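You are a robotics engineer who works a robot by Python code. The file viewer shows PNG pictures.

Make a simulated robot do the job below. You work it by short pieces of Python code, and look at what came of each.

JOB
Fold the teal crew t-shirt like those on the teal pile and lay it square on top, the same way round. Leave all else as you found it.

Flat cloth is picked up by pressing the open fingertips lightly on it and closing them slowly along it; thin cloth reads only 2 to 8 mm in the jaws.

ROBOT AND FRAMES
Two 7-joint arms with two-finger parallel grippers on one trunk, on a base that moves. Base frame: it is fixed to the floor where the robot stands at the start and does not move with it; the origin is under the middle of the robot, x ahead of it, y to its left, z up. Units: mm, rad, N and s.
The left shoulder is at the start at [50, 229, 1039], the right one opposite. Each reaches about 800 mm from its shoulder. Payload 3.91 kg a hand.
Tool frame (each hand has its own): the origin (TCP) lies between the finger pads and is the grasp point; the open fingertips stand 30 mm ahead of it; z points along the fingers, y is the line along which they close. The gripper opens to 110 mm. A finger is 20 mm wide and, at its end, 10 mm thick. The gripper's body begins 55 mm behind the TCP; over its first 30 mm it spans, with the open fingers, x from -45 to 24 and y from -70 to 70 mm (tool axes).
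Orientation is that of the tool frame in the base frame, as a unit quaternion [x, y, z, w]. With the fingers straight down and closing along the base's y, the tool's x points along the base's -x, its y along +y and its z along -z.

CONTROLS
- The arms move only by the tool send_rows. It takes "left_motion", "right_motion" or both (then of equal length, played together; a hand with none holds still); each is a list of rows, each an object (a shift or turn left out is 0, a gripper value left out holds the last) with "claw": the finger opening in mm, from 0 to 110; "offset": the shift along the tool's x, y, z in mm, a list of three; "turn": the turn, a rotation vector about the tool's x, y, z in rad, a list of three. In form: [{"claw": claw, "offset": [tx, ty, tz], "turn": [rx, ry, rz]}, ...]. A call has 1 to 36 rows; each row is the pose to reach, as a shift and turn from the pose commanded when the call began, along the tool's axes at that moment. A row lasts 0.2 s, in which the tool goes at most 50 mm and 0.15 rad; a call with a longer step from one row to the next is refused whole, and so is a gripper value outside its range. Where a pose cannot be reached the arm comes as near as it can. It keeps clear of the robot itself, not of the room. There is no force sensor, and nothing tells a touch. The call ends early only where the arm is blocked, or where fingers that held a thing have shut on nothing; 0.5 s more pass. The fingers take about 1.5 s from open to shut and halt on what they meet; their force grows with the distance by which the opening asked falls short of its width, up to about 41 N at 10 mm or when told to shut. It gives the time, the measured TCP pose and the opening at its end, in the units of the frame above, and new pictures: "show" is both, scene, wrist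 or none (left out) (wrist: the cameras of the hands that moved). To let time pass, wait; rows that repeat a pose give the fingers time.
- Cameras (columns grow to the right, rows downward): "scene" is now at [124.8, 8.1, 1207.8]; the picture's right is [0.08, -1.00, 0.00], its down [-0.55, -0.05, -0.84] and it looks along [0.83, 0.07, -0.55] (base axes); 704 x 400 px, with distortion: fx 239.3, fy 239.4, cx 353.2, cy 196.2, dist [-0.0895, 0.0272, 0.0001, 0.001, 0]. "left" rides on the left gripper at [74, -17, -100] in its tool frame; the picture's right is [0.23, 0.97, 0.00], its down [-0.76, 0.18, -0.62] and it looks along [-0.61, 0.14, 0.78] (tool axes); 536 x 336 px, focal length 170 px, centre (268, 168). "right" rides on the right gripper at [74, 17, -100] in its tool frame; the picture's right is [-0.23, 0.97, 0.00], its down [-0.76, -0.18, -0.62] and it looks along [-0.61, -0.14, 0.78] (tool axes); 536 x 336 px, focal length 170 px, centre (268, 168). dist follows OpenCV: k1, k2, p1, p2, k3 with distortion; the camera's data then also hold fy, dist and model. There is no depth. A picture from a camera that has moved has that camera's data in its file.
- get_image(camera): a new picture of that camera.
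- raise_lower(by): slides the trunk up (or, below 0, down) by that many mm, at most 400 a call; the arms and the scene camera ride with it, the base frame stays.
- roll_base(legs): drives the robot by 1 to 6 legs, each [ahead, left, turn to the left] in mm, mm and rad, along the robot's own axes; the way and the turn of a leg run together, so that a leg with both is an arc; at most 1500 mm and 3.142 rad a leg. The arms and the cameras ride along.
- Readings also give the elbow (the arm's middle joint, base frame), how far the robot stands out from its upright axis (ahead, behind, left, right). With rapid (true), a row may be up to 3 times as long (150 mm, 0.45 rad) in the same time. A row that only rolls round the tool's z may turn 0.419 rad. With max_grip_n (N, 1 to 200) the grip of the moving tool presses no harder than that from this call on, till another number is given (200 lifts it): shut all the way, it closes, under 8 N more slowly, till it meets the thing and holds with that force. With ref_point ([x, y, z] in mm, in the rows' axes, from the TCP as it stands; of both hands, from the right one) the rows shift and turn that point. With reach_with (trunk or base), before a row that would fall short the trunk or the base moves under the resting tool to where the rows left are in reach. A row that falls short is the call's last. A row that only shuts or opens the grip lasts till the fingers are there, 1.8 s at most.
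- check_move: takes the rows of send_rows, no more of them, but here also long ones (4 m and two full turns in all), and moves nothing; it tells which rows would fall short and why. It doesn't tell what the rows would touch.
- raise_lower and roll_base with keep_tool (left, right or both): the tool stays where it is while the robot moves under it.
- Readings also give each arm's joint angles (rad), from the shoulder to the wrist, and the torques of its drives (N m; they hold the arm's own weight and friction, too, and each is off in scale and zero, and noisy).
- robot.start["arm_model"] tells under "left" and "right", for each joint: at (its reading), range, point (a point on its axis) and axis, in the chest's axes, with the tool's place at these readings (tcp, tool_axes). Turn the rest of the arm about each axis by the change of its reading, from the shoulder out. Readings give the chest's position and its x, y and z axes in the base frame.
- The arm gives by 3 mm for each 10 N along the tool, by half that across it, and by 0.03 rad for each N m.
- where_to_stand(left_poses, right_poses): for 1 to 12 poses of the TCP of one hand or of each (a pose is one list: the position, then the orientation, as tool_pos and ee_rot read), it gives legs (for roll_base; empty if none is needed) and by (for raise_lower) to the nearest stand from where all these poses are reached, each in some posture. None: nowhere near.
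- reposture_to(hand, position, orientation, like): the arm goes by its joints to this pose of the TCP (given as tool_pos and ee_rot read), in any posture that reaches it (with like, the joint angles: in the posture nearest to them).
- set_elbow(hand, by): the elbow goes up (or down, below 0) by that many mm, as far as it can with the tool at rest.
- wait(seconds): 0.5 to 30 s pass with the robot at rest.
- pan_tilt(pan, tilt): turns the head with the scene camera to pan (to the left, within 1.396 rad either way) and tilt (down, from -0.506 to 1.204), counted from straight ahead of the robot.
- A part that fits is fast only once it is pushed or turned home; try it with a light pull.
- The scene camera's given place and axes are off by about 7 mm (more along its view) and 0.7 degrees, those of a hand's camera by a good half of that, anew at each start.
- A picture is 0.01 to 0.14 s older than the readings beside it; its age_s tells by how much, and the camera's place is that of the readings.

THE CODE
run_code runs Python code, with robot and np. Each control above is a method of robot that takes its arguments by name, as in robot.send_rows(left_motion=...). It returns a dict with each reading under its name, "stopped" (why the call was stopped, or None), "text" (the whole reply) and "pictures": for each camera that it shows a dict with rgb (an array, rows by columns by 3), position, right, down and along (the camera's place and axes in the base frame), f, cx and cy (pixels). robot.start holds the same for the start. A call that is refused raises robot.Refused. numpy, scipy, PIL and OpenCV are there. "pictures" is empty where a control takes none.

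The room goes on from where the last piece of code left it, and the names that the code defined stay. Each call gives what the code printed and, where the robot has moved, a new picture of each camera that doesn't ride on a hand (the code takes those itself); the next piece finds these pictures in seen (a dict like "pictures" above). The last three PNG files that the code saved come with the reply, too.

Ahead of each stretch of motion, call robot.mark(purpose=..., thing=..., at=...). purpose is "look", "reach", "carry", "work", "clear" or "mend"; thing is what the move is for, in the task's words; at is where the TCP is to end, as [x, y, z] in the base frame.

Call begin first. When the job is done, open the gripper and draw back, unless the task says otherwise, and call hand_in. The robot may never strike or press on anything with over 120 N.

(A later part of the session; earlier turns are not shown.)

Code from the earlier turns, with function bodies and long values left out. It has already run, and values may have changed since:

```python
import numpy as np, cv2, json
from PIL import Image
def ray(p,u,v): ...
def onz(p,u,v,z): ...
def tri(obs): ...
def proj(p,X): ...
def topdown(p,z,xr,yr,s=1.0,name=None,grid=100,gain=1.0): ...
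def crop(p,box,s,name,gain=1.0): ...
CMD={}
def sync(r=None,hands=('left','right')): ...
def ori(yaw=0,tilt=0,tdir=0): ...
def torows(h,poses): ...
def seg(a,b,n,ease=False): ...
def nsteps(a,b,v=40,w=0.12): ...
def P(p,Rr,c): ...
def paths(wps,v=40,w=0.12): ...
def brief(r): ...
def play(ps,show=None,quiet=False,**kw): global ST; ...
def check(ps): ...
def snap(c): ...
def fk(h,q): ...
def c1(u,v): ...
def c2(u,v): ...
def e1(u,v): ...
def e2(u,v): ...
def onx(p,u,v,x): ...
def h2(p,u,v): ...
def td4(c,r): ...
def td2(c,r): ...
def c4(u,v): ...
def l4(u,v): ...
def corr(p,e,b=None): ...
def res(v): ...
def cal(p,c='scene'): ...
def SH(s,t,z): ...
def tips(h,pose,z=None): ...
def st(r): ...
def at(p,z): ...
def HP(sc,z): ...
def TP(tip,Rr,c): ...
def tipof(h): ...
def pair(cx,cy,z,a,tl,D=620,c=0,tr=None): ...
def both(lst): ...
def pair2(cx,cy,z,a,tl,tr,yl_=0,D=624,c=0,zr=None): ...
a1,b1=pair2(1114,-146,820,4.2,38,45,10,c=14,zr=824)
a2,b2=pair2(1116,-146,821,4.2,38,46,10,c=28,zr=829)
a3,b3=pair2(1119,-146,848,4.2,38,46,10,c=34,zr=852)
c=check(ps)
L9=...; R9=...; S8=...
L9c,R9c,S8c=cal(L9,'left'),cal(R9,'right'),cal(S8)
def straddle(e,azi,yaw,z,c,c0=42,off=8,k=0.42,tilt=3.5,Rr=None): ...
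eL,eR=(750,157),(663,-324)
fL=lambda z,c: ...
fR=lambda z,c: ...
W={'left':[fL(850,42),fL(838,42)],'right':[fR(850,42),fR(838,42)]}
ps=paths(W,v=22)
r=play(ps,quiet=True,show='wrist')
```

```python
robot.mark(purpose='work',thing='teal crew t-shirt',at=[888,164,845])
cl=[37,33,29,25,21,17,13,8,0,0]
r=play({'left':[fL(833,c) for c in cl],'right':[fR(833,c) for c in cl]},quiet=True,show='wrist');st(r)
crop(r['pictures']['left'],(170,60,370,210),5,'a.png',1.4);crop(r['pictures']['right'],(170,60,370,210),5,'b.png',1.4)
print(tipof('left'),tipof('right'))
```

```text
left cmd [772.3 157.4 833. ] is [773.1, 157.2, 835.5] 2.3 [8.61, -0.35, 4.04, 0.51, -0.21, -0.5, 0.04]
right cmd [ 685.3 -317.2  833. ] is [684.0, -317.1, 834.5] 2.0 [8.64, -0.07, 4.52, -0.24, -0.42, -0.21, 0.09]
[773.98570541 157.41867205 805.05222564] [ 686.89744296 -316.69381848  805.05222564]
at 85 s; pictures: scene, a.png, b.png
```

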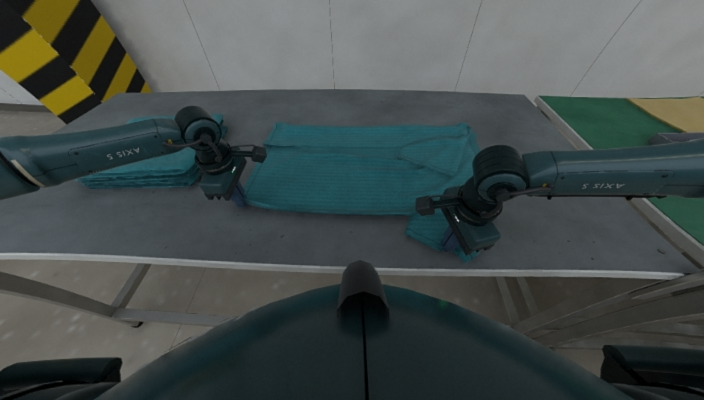

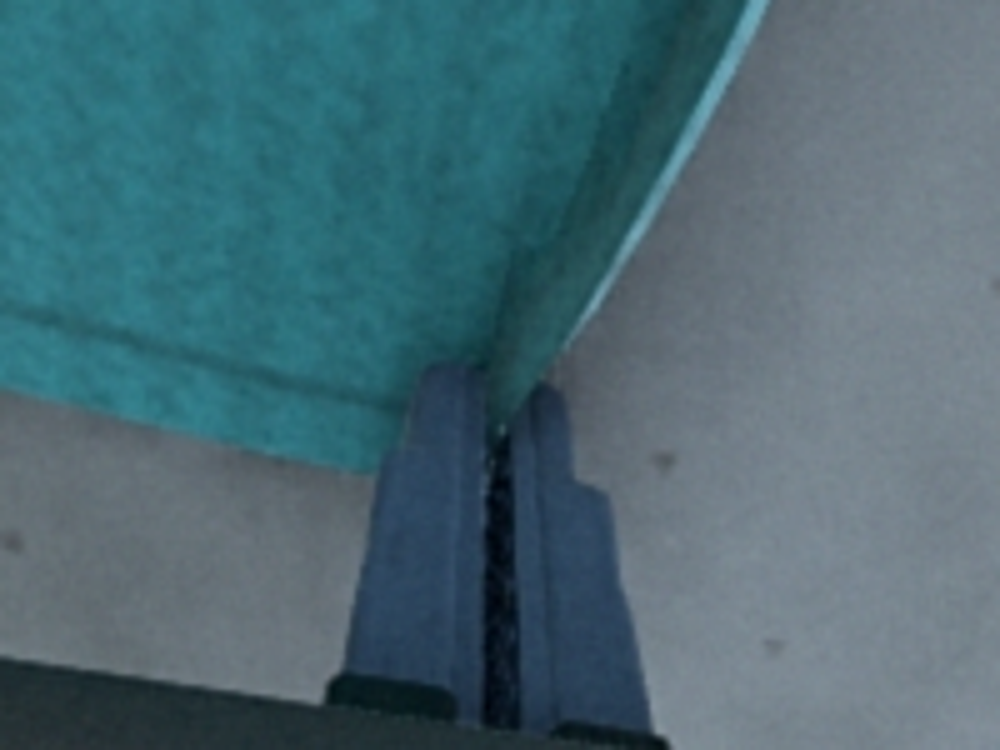

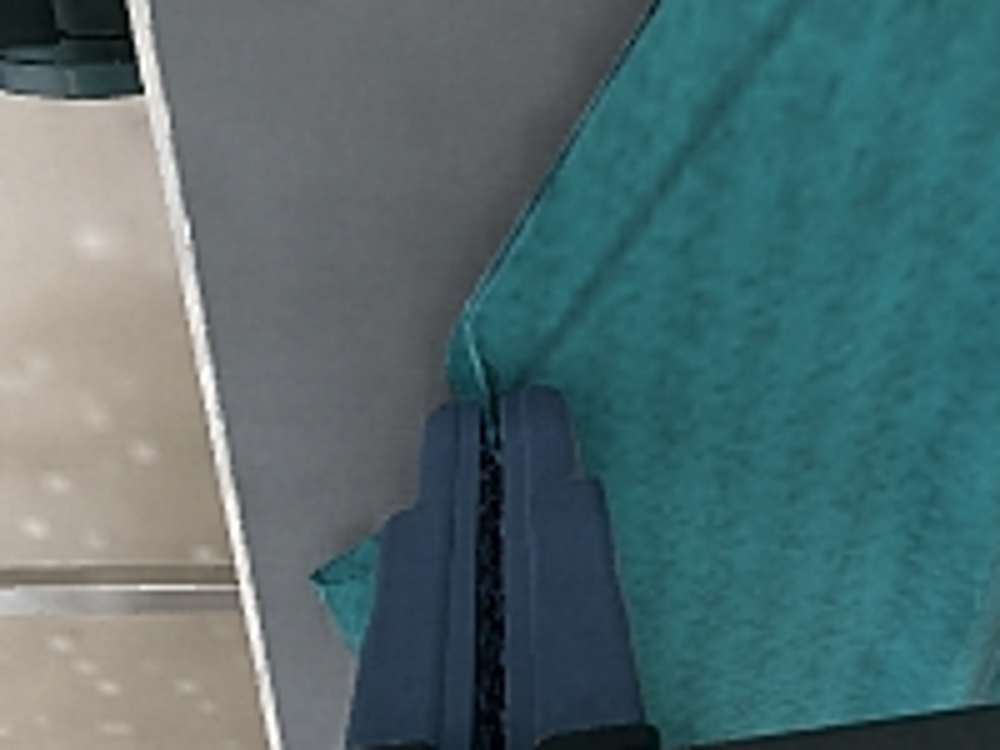

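```python
def arc(p0,p1,h,t):
    th=np.pi*t;f=(1-np.cos(th))/2
    p=np.array(p0)*(1-f)+np.array(p1)*f;p[2]+=h*np.sin(th);return p
l0,r0=tipof('left'),tipof('right')
l1,r1=np.array([888,164,817.]),np.array([1030,-299,832.])
N=22;ps={'left':[],'right':[]}
for i in range(1,N+1):
    t=i/N
    ps['left'].append(TP(arc(l0,l1,54,t),ori(91+4*t,3.5*(1-t),1),0))
    ps['right'].append(TP(arc(r0,r1,150,t),ori(-73-27*t,3.5+17*t**2,17-14*t),0))
c=check(ps)
if 'every row' in c['text']:
    r=play(ps,quiet=True,show='wrist');st(r)
    crop(r['pictures']['left'],(0,0,536,336),2,'a.png',1.3);crop(r['pictures']['right'],(0,0,536,336),2,'b.png',1.3)
    S9=snap('scene');topdown(cal(S9),812,(700,1250),(-620,420),1.3,'td.png',grid=50,gain=1.6);
```

```text
every row is in reach
left cmd [888. 164. 845.] is [887.9, 163.3, 845.0] 2.3 [13.91, 0.48, 4.39, 0.26, 0.02, -0.11, 0.02]
right cmd [1020.2 -299.5  858.2] is [1019.1, -299.6, 857.2] 2.0 [19.07, -0.18, 5.16, -0.61, -0.27, -0.25, 0.12]
at 91 s; pictures: scene, a.png, b.png, td.png
```

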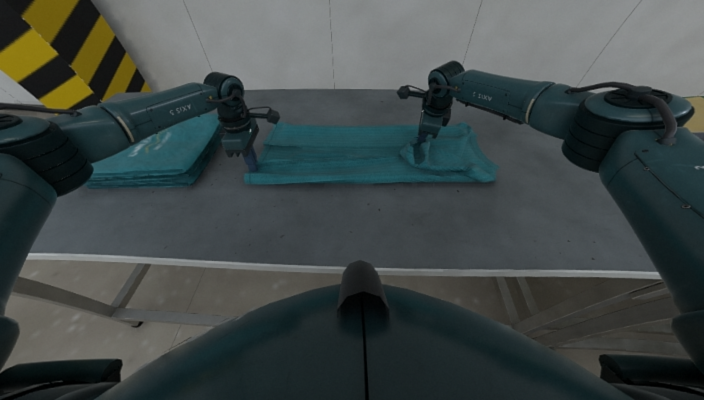

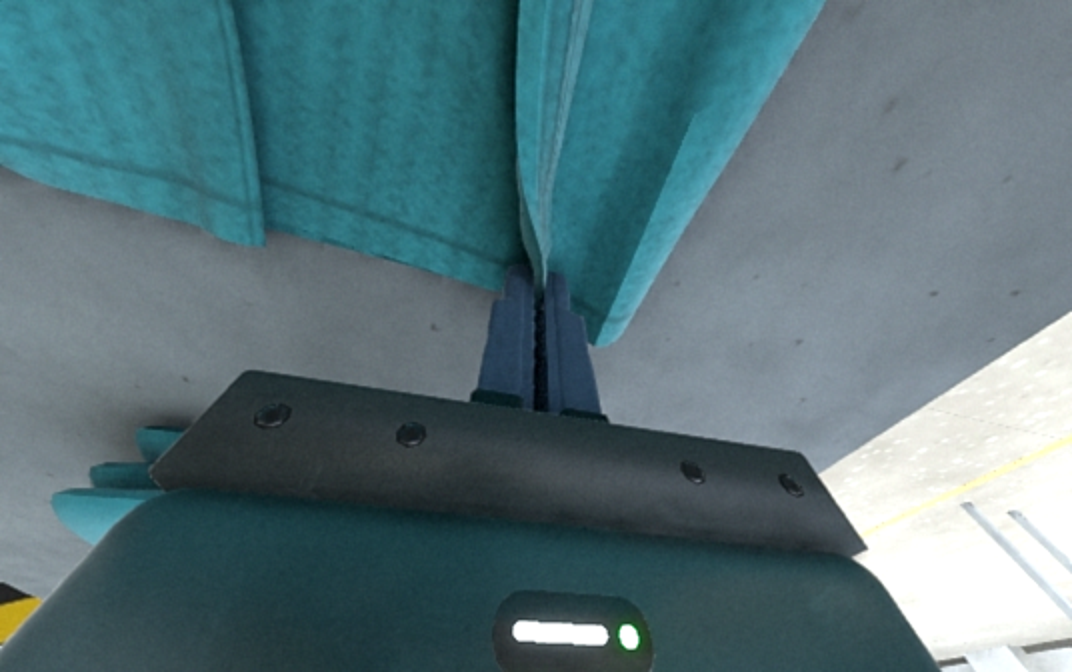

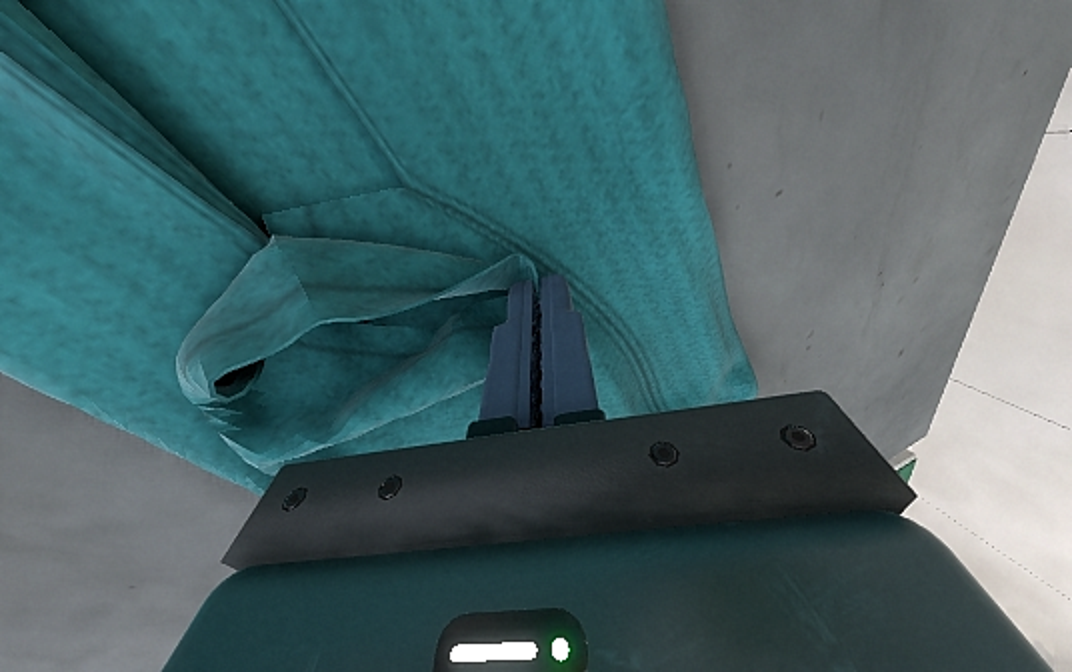

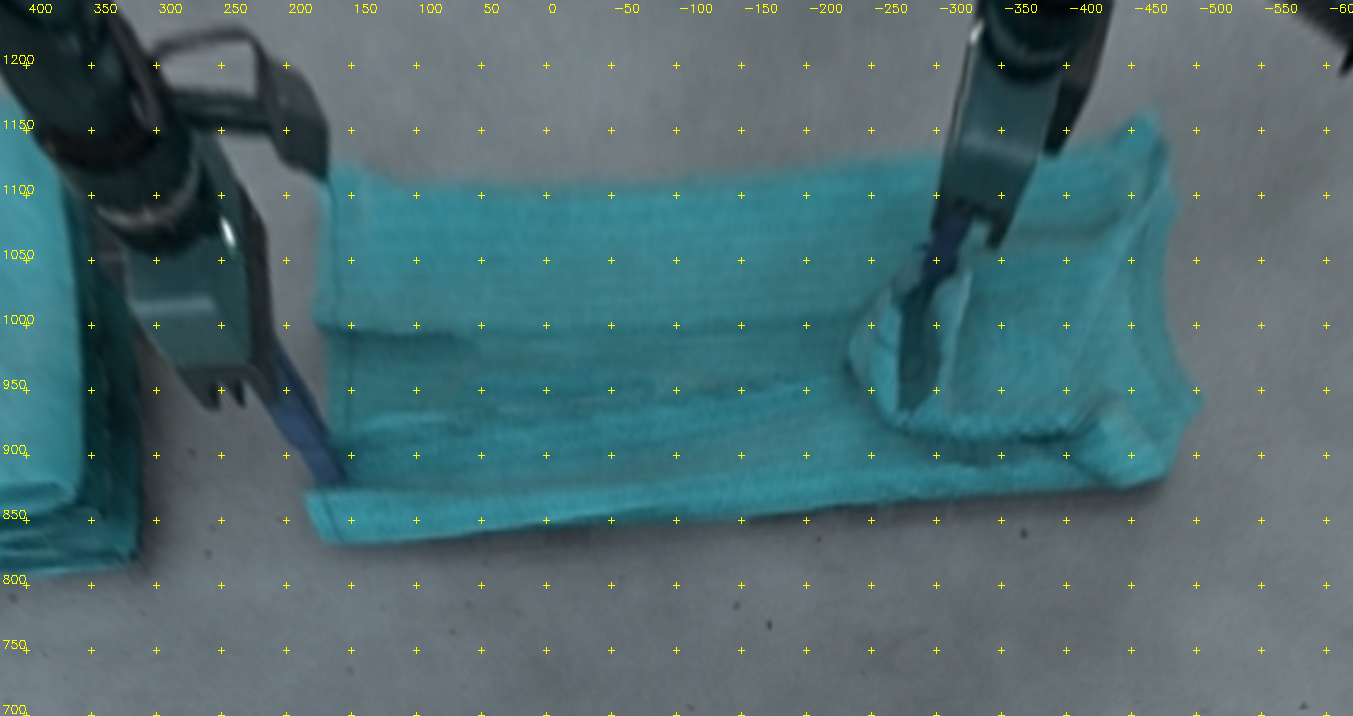

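```python
R10=r['pictures']['right'];L10=r['pictures']['left']
crop(R10,(60,70,300,250),5,'a.png',1.4)
crop(S9,(380,110,510,195),10,'b.png',1.9)
topdown(cal(R10,'right'),822,(820,1180),(-480,-180),3,'c.png',grid=50,gain=1.3);
```

```text
at 91 s; pictures: a.png, b.png, c.png
```

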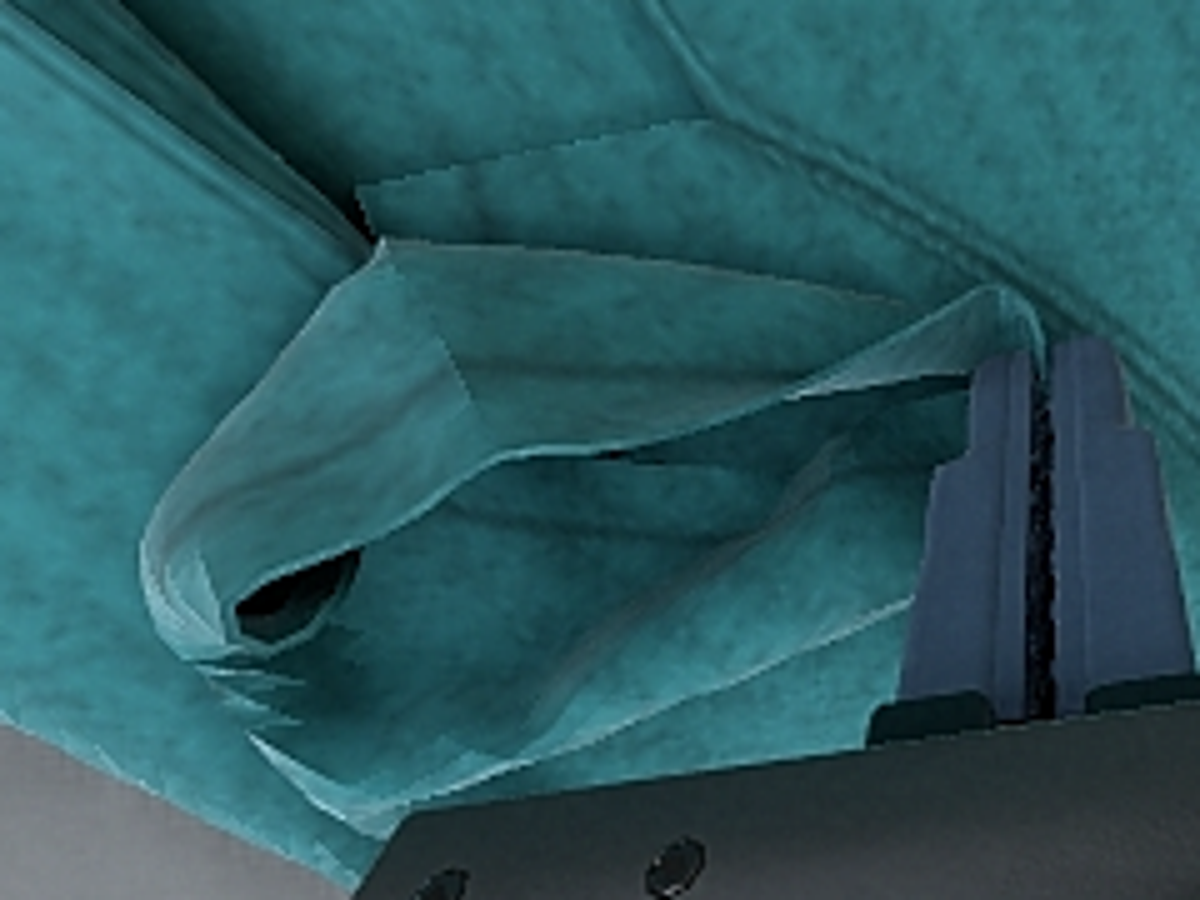

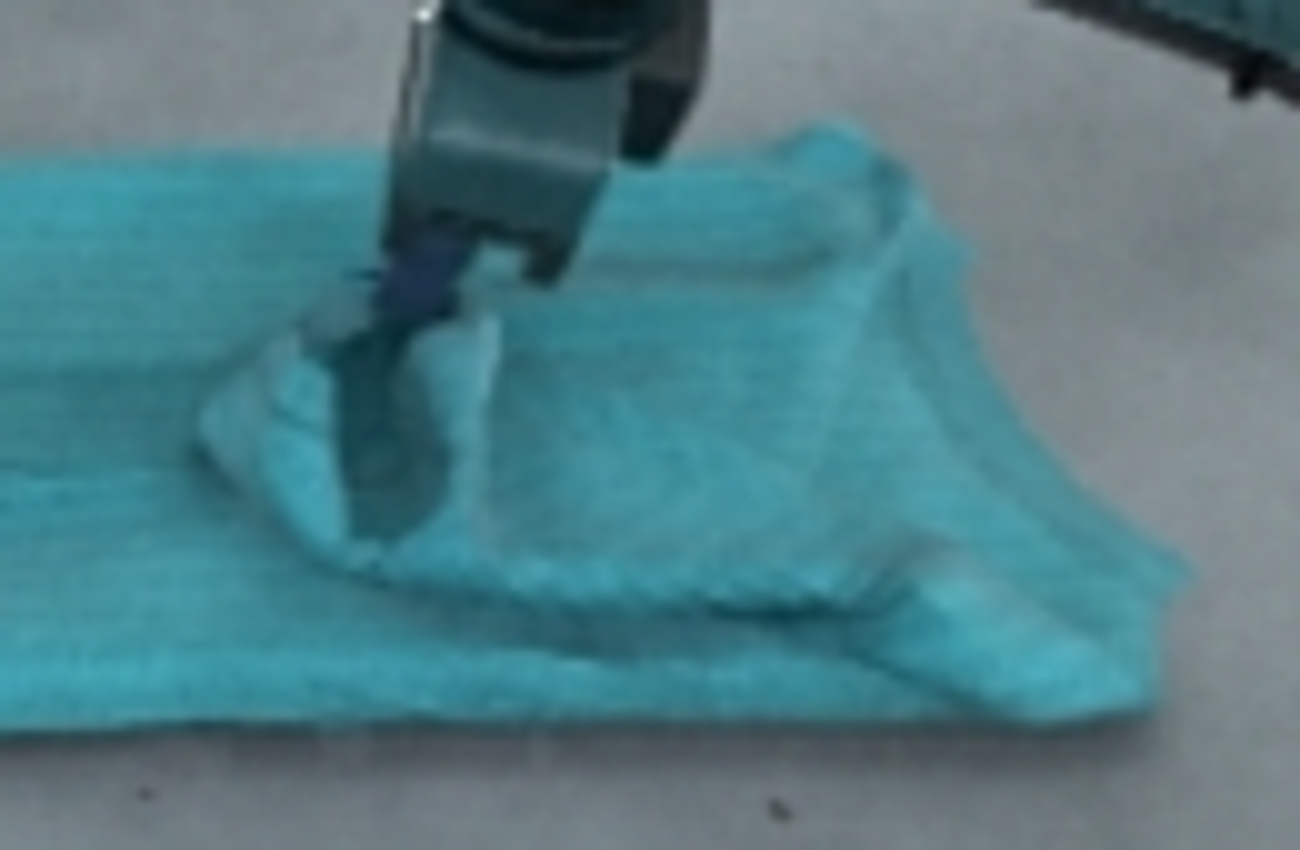

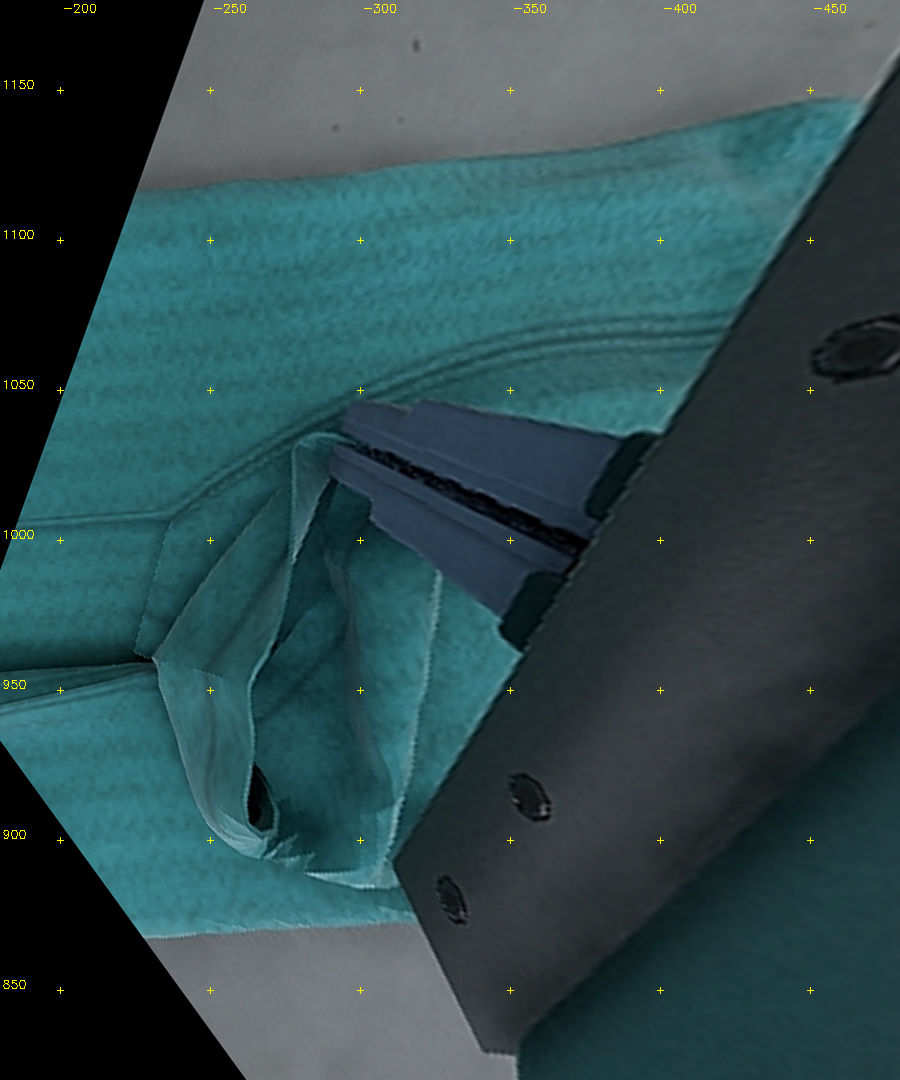

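```python
R10c,S9c=cal(R10,'right'),cal(S9)
def rr(u,v): return (R10c,60+u/5-.5,70+v/5-.5)
def ss(u,v): return (S9c,380+u/10-.5,110+v/10-.5)
for n,a,b in[('cuff near',(235,645),(365,548)),('armpit',(382,243),(200,425)),('underarm cuff',(490,455),(330,410)),('by finger',(995,287),(305,325)),('corner',(385,830),(490,560)),('edge',(915,598),(497,320))]:
    print(n,tri([rr(*a),ss(*b)]))
print(R10c['position'],S9c['position'])
# epipolar helper: heights along right-camera rays, drawn in the head picture
im=np.array(Image.open('b.png'))
for a in[(235,645),(382,243),(490,455),(995,287),(385,830),(915,598),(255,738),(145,560)]:
    pts=np.array([proj(S9c,onz(*rr(*a),z)) for z in(810,820,830,840,850,860,870)]);pts=((pts+.5-[380,110])*10).astype(np.int32)
    cv2.polylines(im,[pts],False,(255,255,0),1)
    for q in pts: cv2.circle(im,tuple(int(x) for x in q),2,(255,0,0),-1)
    cv2.putText(im,str(a),tuple(int(x) for x in pts[0]),0,0.4,(255,255,255),1)
Image.fromarray(im).save('a.png')
```

```text
cuff near (array([ 908.32720293, -266.51355861,  831.56062078]), [1.3, 1.3])
armpit (array([ 962.67884334, -229.96356202,  827.1339516 ]), [0.9, 0.9])
underarm cuff (array([ 957.37171576, -260.27064246,  837.79738183]), [2.4, 2.4])
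by finger (array([1031.92886193, -273.74225182,  815.3103746 ]), [7.0, 7.0])
corner (array([ 901.28345363, -299.85678222,  836.81049791]), [1.6, 1.6])
edge (array([ 993.94885286, -311.56525173,  843.76112331]), [1.0, 1.0])
[1014.83594439 -226.19553768  959.15666445] [ 429.51360982 -136.05692443 1244.09401485]
at 91 s; pictures: a.png
```

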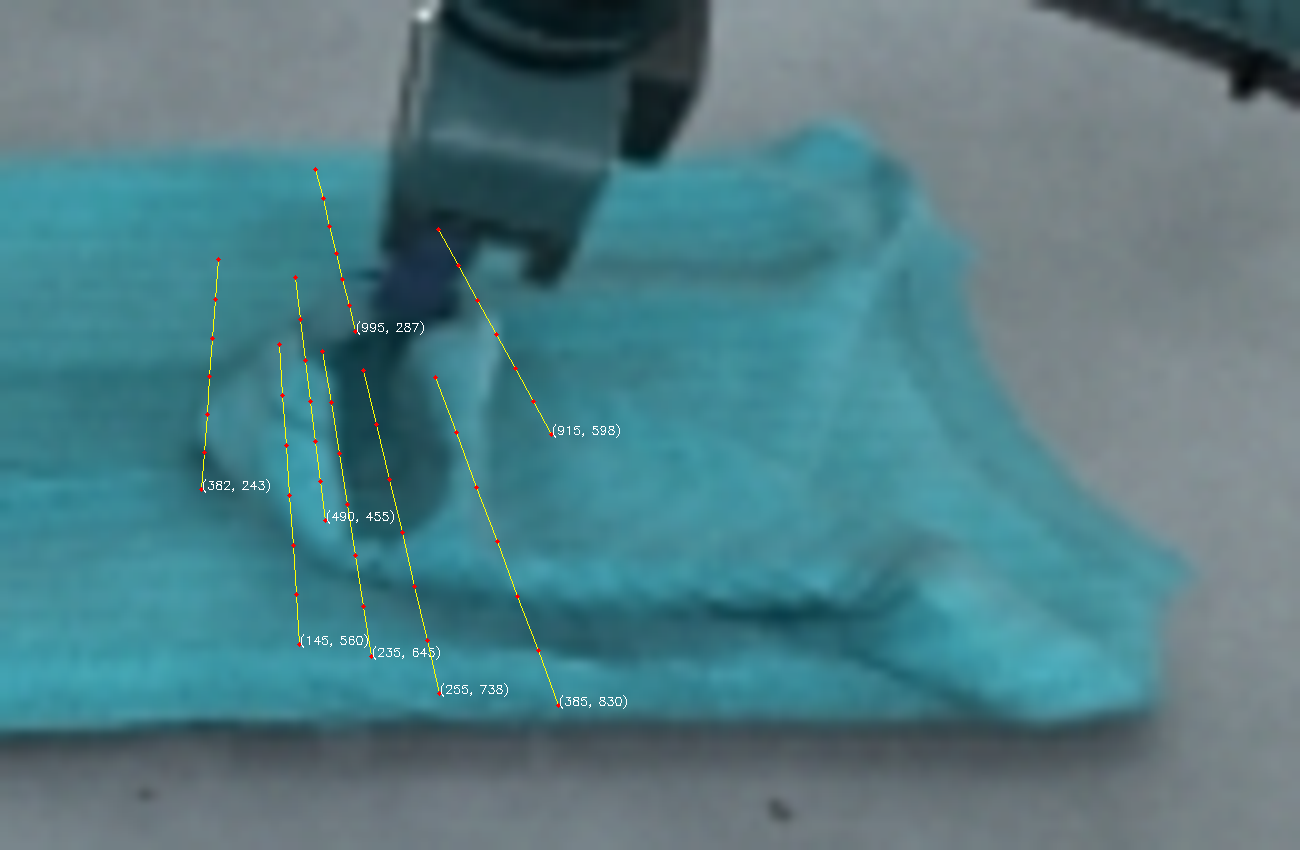

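```python
robot.mark(purpose='clear',thing='teal crew t-shirt',at=[930,170,900])
Rl=CMD['left'][1];Rr_=CMD['right'][1]
ps={'left':[TP([889,164,816],Rl,14),TP([893,164,817],Rl,24),TP([893,164,817],Rl,24),TP([910,165,820],Rl,24),TP([928,166,824],Rl,24),TP([935,168,850],Rl,30)],
    'right':[TP([1032,-299,830],Rr_,14),TP([1035,-299,832],Rr_,24),TP([1035,-299,832],Rr_,24),TP([1044,-299,840],Rr_,26),TP([1050,-299,858],Rr_,30),TP([1040,-298,882],Rr_,34)]}
r=play(ps,quiet=True);st(r)
robot.mark(purpose='mend',thing='sleeve of the teal crew t-shirt',at=[897,-280,852])
r=play(paths({'left':[TP([935,180,900],ori(70),40)],'right':[TP([897,-280,880],ori(-92),40)]},v=35),quiet=True,show='wrist');st(r)
L11,R11=r['pictures']['left'],r['pictures']['right']
crop(L11,(0,0,536,336),2,'a.png',1.3);crop(R11,(100,0,460,240),3.5,'b.png',1.3)
S10=snap('scene');crop(S10,(220,105,510,200),5,'c.png',1.8)
```

```text
left cmd [935. 168. 878.] is [935.1, 167.6, 877.5] 30.4 [15.49, 0.02, 2.83, 0.44, -0.11, -0.15, 0.07]
right cmd [1030.2 -298.5  908.2] is [1029.5, -298.8, 906.6] 34.3 [19.2, -0.17, 5.5, -1.1, -0.02, -0.22, -0.03]
left cmd [935. 180. 928.] is [935.1, 180.0, 928.1] 40.6 [15.64, -0.1, 3.47, 0.3, -0.04, -0.06, 0.01]
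right cmd [ 897. -280.  908.] is [896.9, -280.3, 906.8] 40.2 [16.41, -0.8, 6.44, -0.97, 0.07, -0.04, 0.1]
at 94 s; pictures: scene, a.png, b.png, c.png
```

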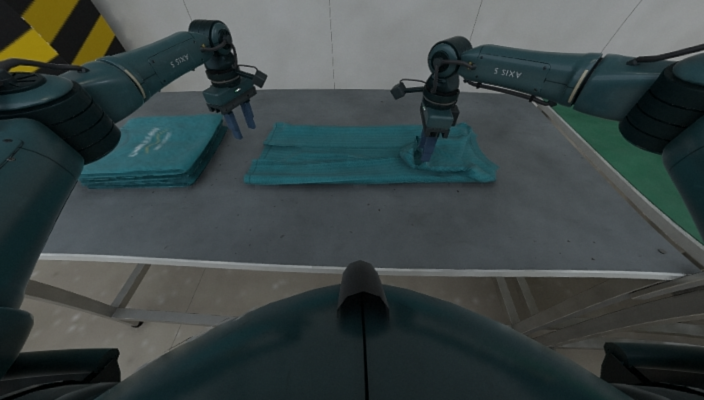

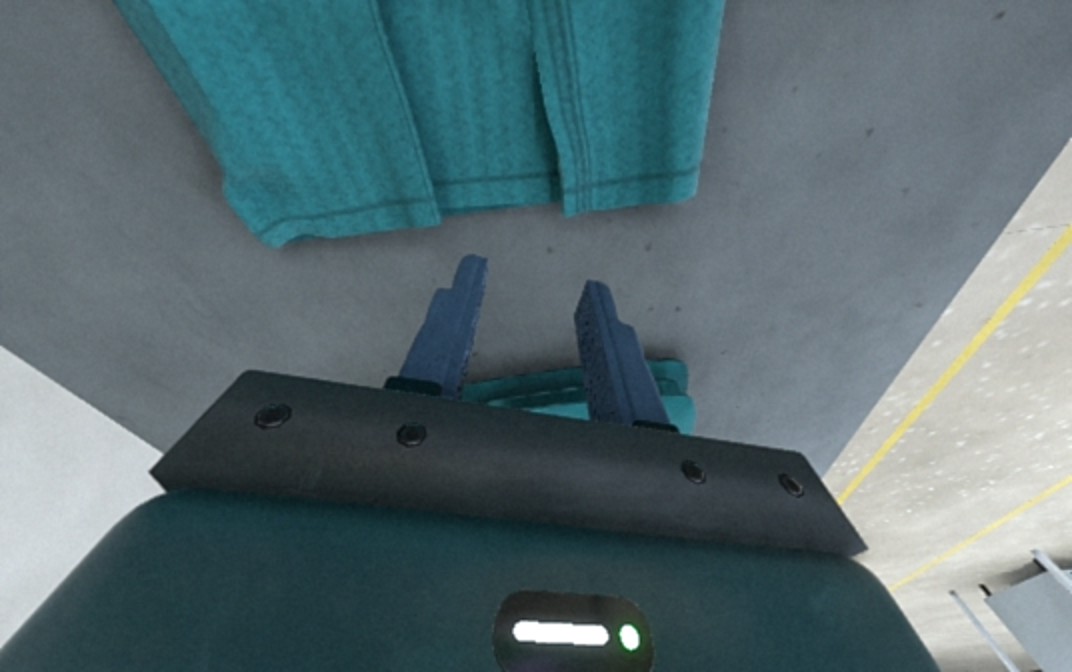

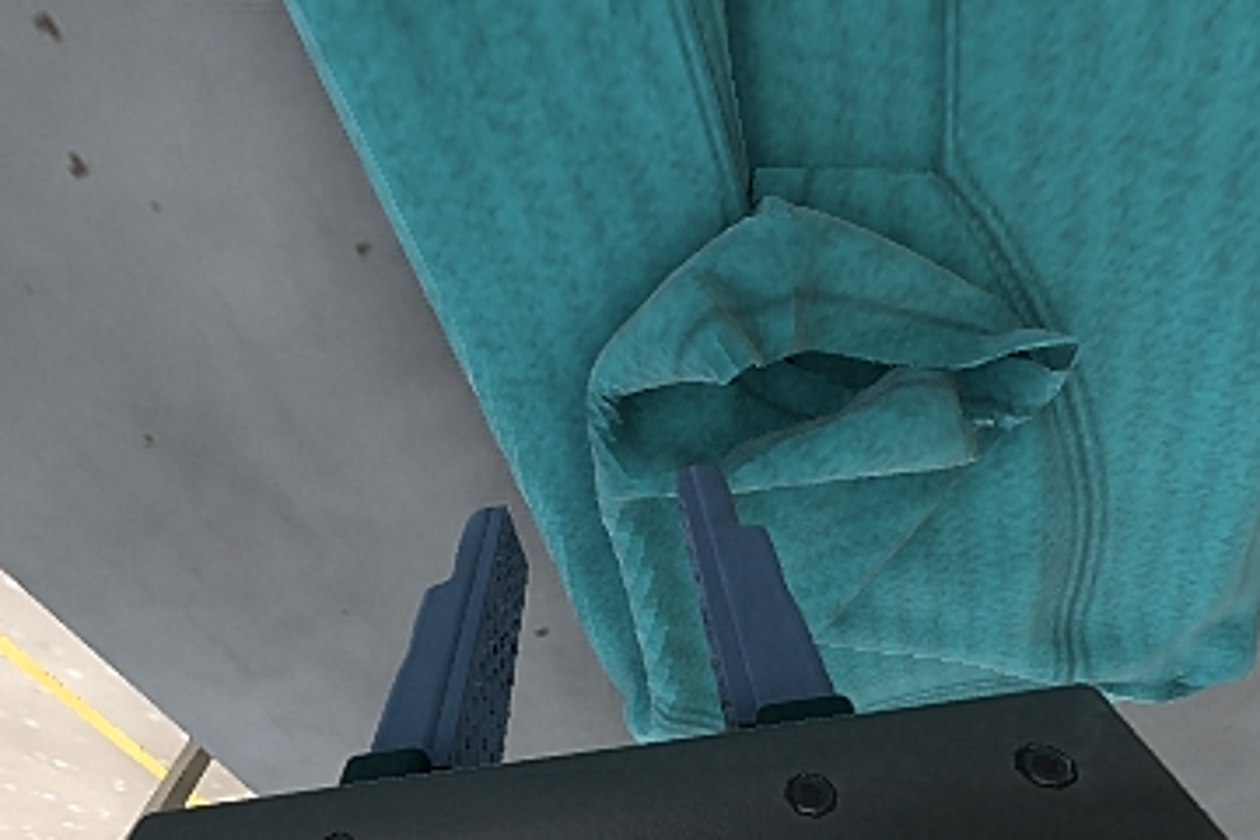

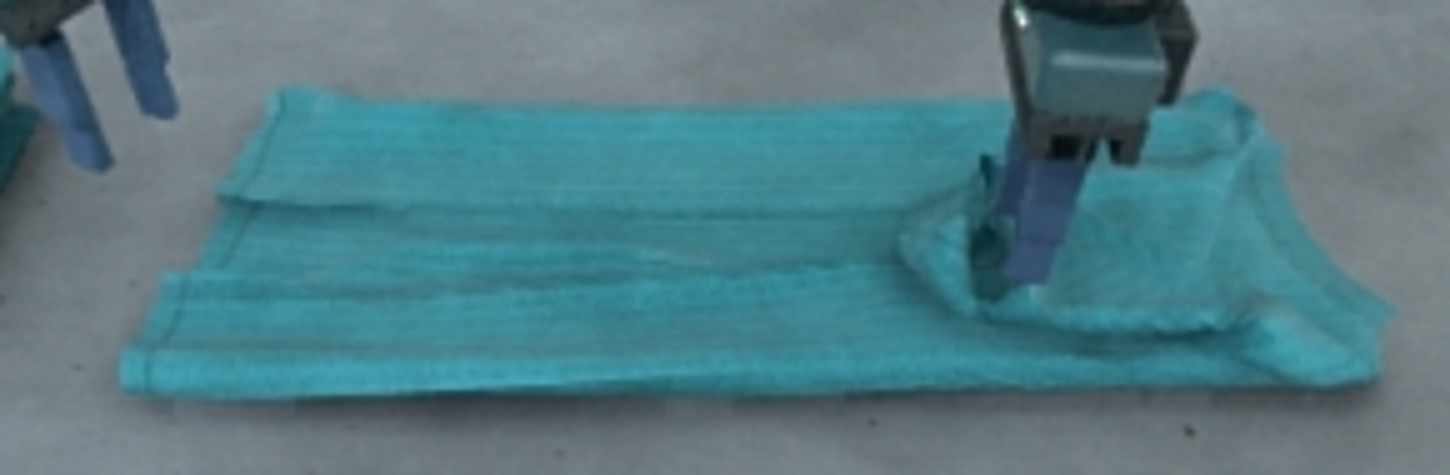

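```python
R11c,L11c,S10c=cal(R11,'right'),cal(L11,'left'),cal(S10)
topdown(R11c,832,(820,1180),(-500,-180),3,'a.png',grid=50,gain=1.4)
crop(R11,(240,30,430,220),6,'b.png',1.5)
topdown(L11c,812,(780,1150),(50,330),3,'c.png',grid=50,gain=1.4)
def r11(u,v): return (R11c,100+u/3.5-.5,v/3.5-.5)
for n,a,b in[('armpit',(382,243),(765,200)),('underarm cuff',(490,455),(795,352)),('near rim',(235,645),(610,400)),('corner',(385,830),(608,498)),('shoulder',(0,0),(0,0))][:4]:
    print(n,tri([rr(*a),r11(*b)]))
```

```text
armpit (array([ 958.22622756, -231.21268999,  816.20068922]), [0.0, 0.0])
underarm cuff (array([ 958.12272848, -260.36026098,  840.72020059]), [3.2, 3.2])
near rim (array([ 906.78335135, -266.72596252,  829.76941781]), [1.0, 1.0])
corner (array([ 898.49975477, -300.89145386,  833.3157496 ]), [2.6, 2.6])
at 94 s; pictures: a.png, b.png, c.png
```

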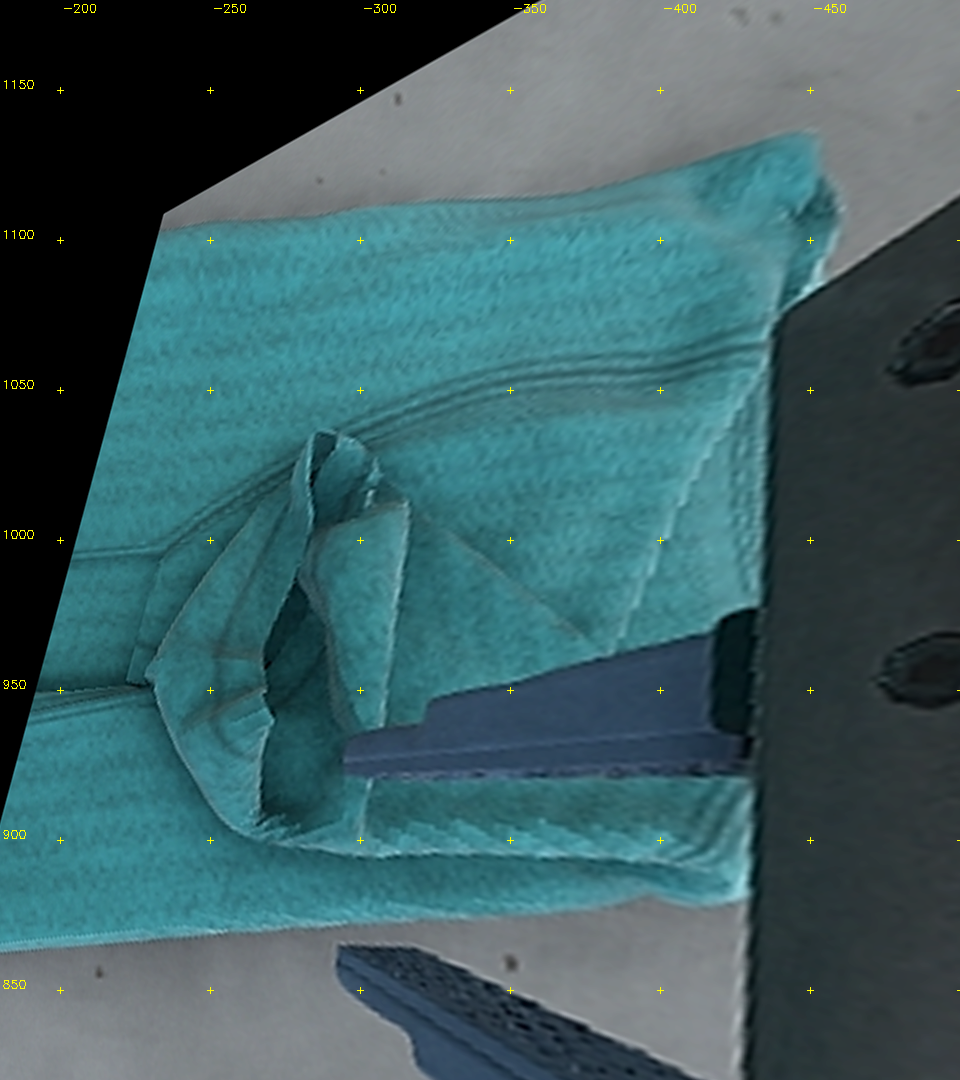

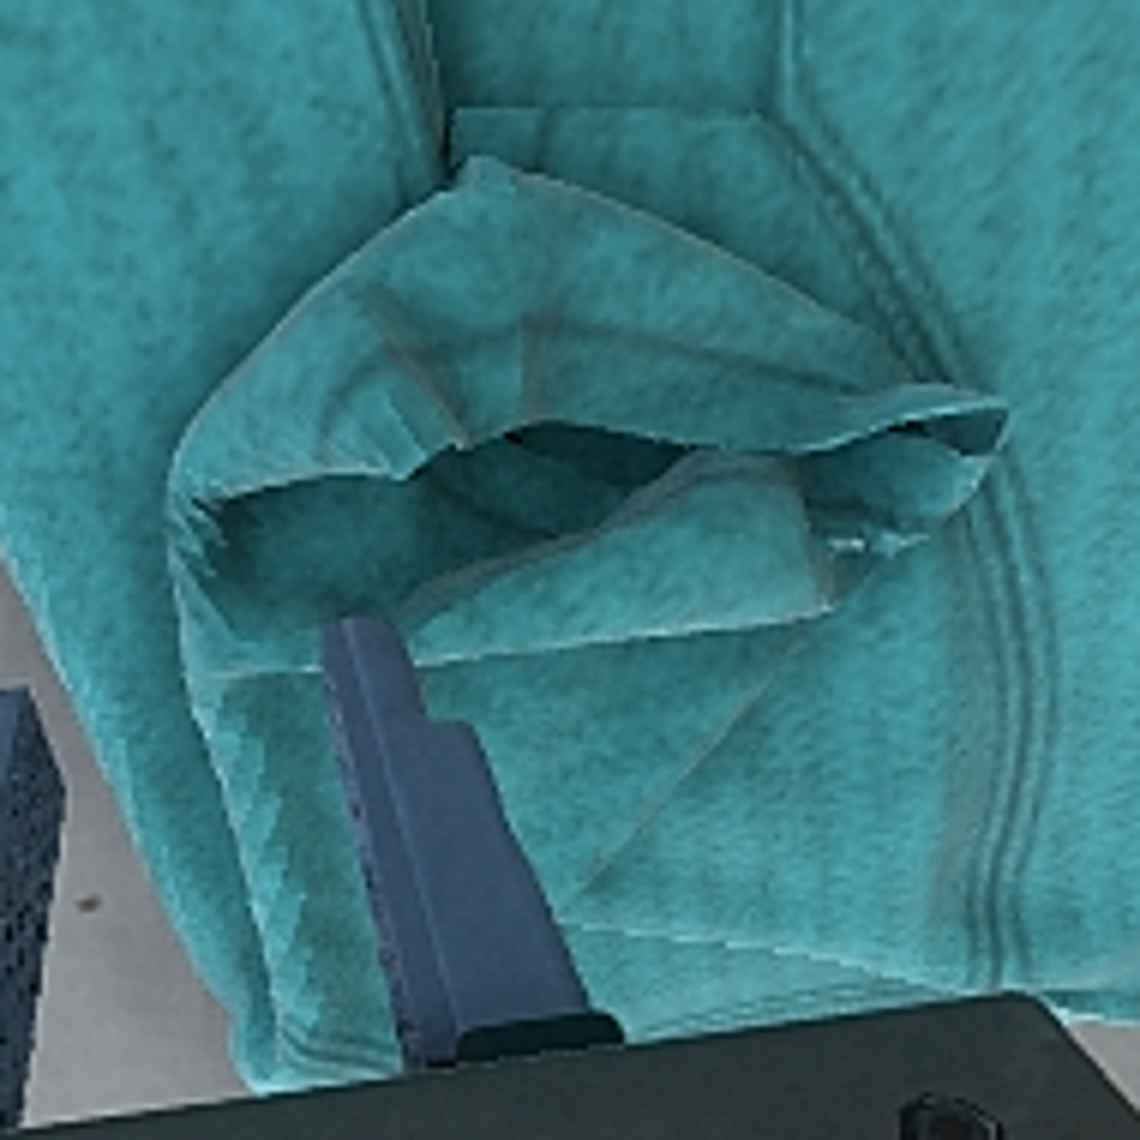

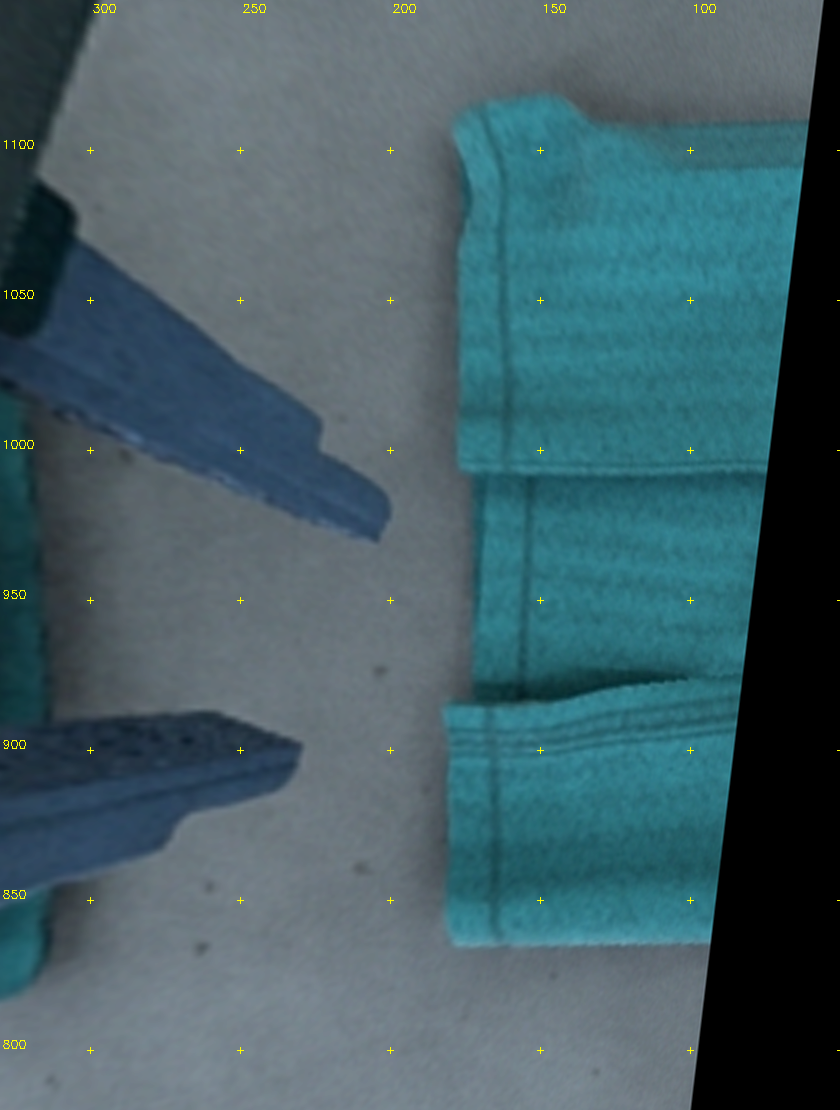

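```python
Rv=ori(-90)
rows=seg(CMD['right'],TP([901,-283,840],Rv,36),2)+[TP([901,-283,828],Rv,36),TP([901,-283,821],Rv,36)]+[TP([901,-283,821],Rv,c) for c in(24,12,0,0)]
r=play({'right':rows},quiet=True,show='wrist');st(r)
crop(r['pictures']['right'],(150,30,430,220),4,'a.png',1.5)
```

```text
left cmd [935. 180. 928.] is [935.1, 180.0, 927.9] 40.6 [15.86, -0.58, 3.4, 0.55, -0.06, -0.03, 0.02]
right cmd [ 901. -283.  849.] is [900.3, -282.9, 848.3] 2.7 [17.03, -0.28, 6.02, -0.6, 0.05, 0.02, 0.04]
at 102 s; pictures: scene, a.png
```

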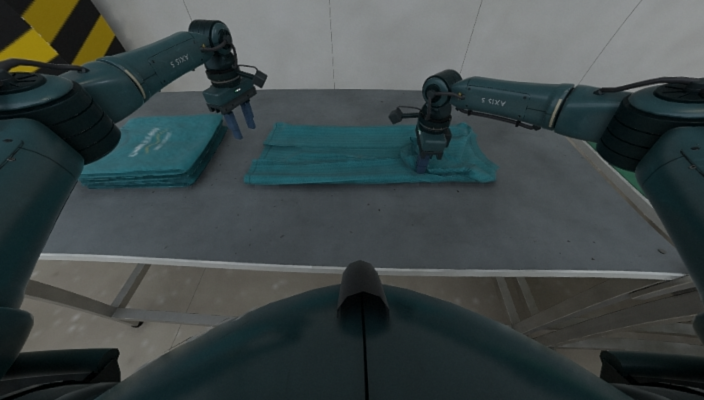

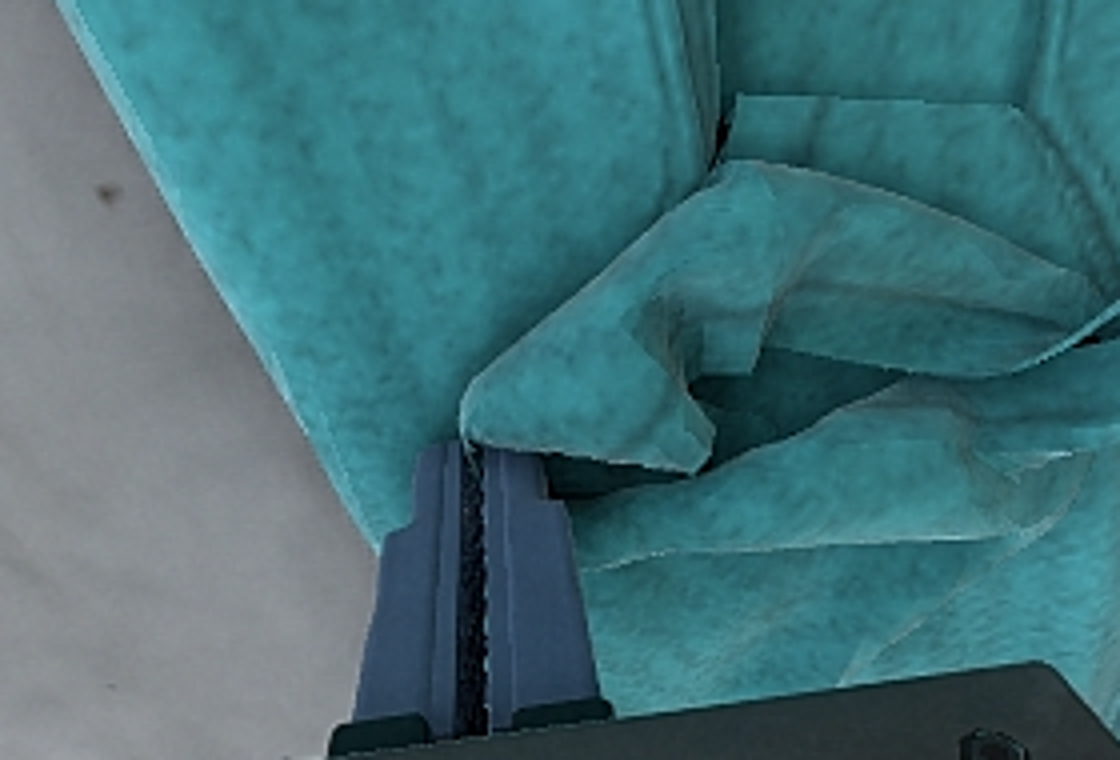

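```python
r=play(paths({'right':[TP([915,-283,848],ori(-90,2,0),0),TP([975,-281,852],ori(-92,10,3),0)]},v=18),quiet=True,show='wrist');st(r)
R12=r['pictures']['right']
crop(R12,(60,20,430,240),3.4,'a.png',1.5)
S11=snap('scene');crop(S11,(350,105,510,200),8,'c.png',1.8)
```

```text
left cmd [935. 180. 928.] is [935.1, 180.0, 928.0] 40.6 [16.01, -0.63, 3.5, 0.26, 0.0, -0.04, 0.05]
right cmd [ 970.1 -281.3  879.6] is [969.6, -281.6, 878.4] 2.7 [18.79, 0.83, 5.51, -0.53, -0.25, -0.22, 0.12]
at 104 s; pictures: scene, a.png, c.png
```

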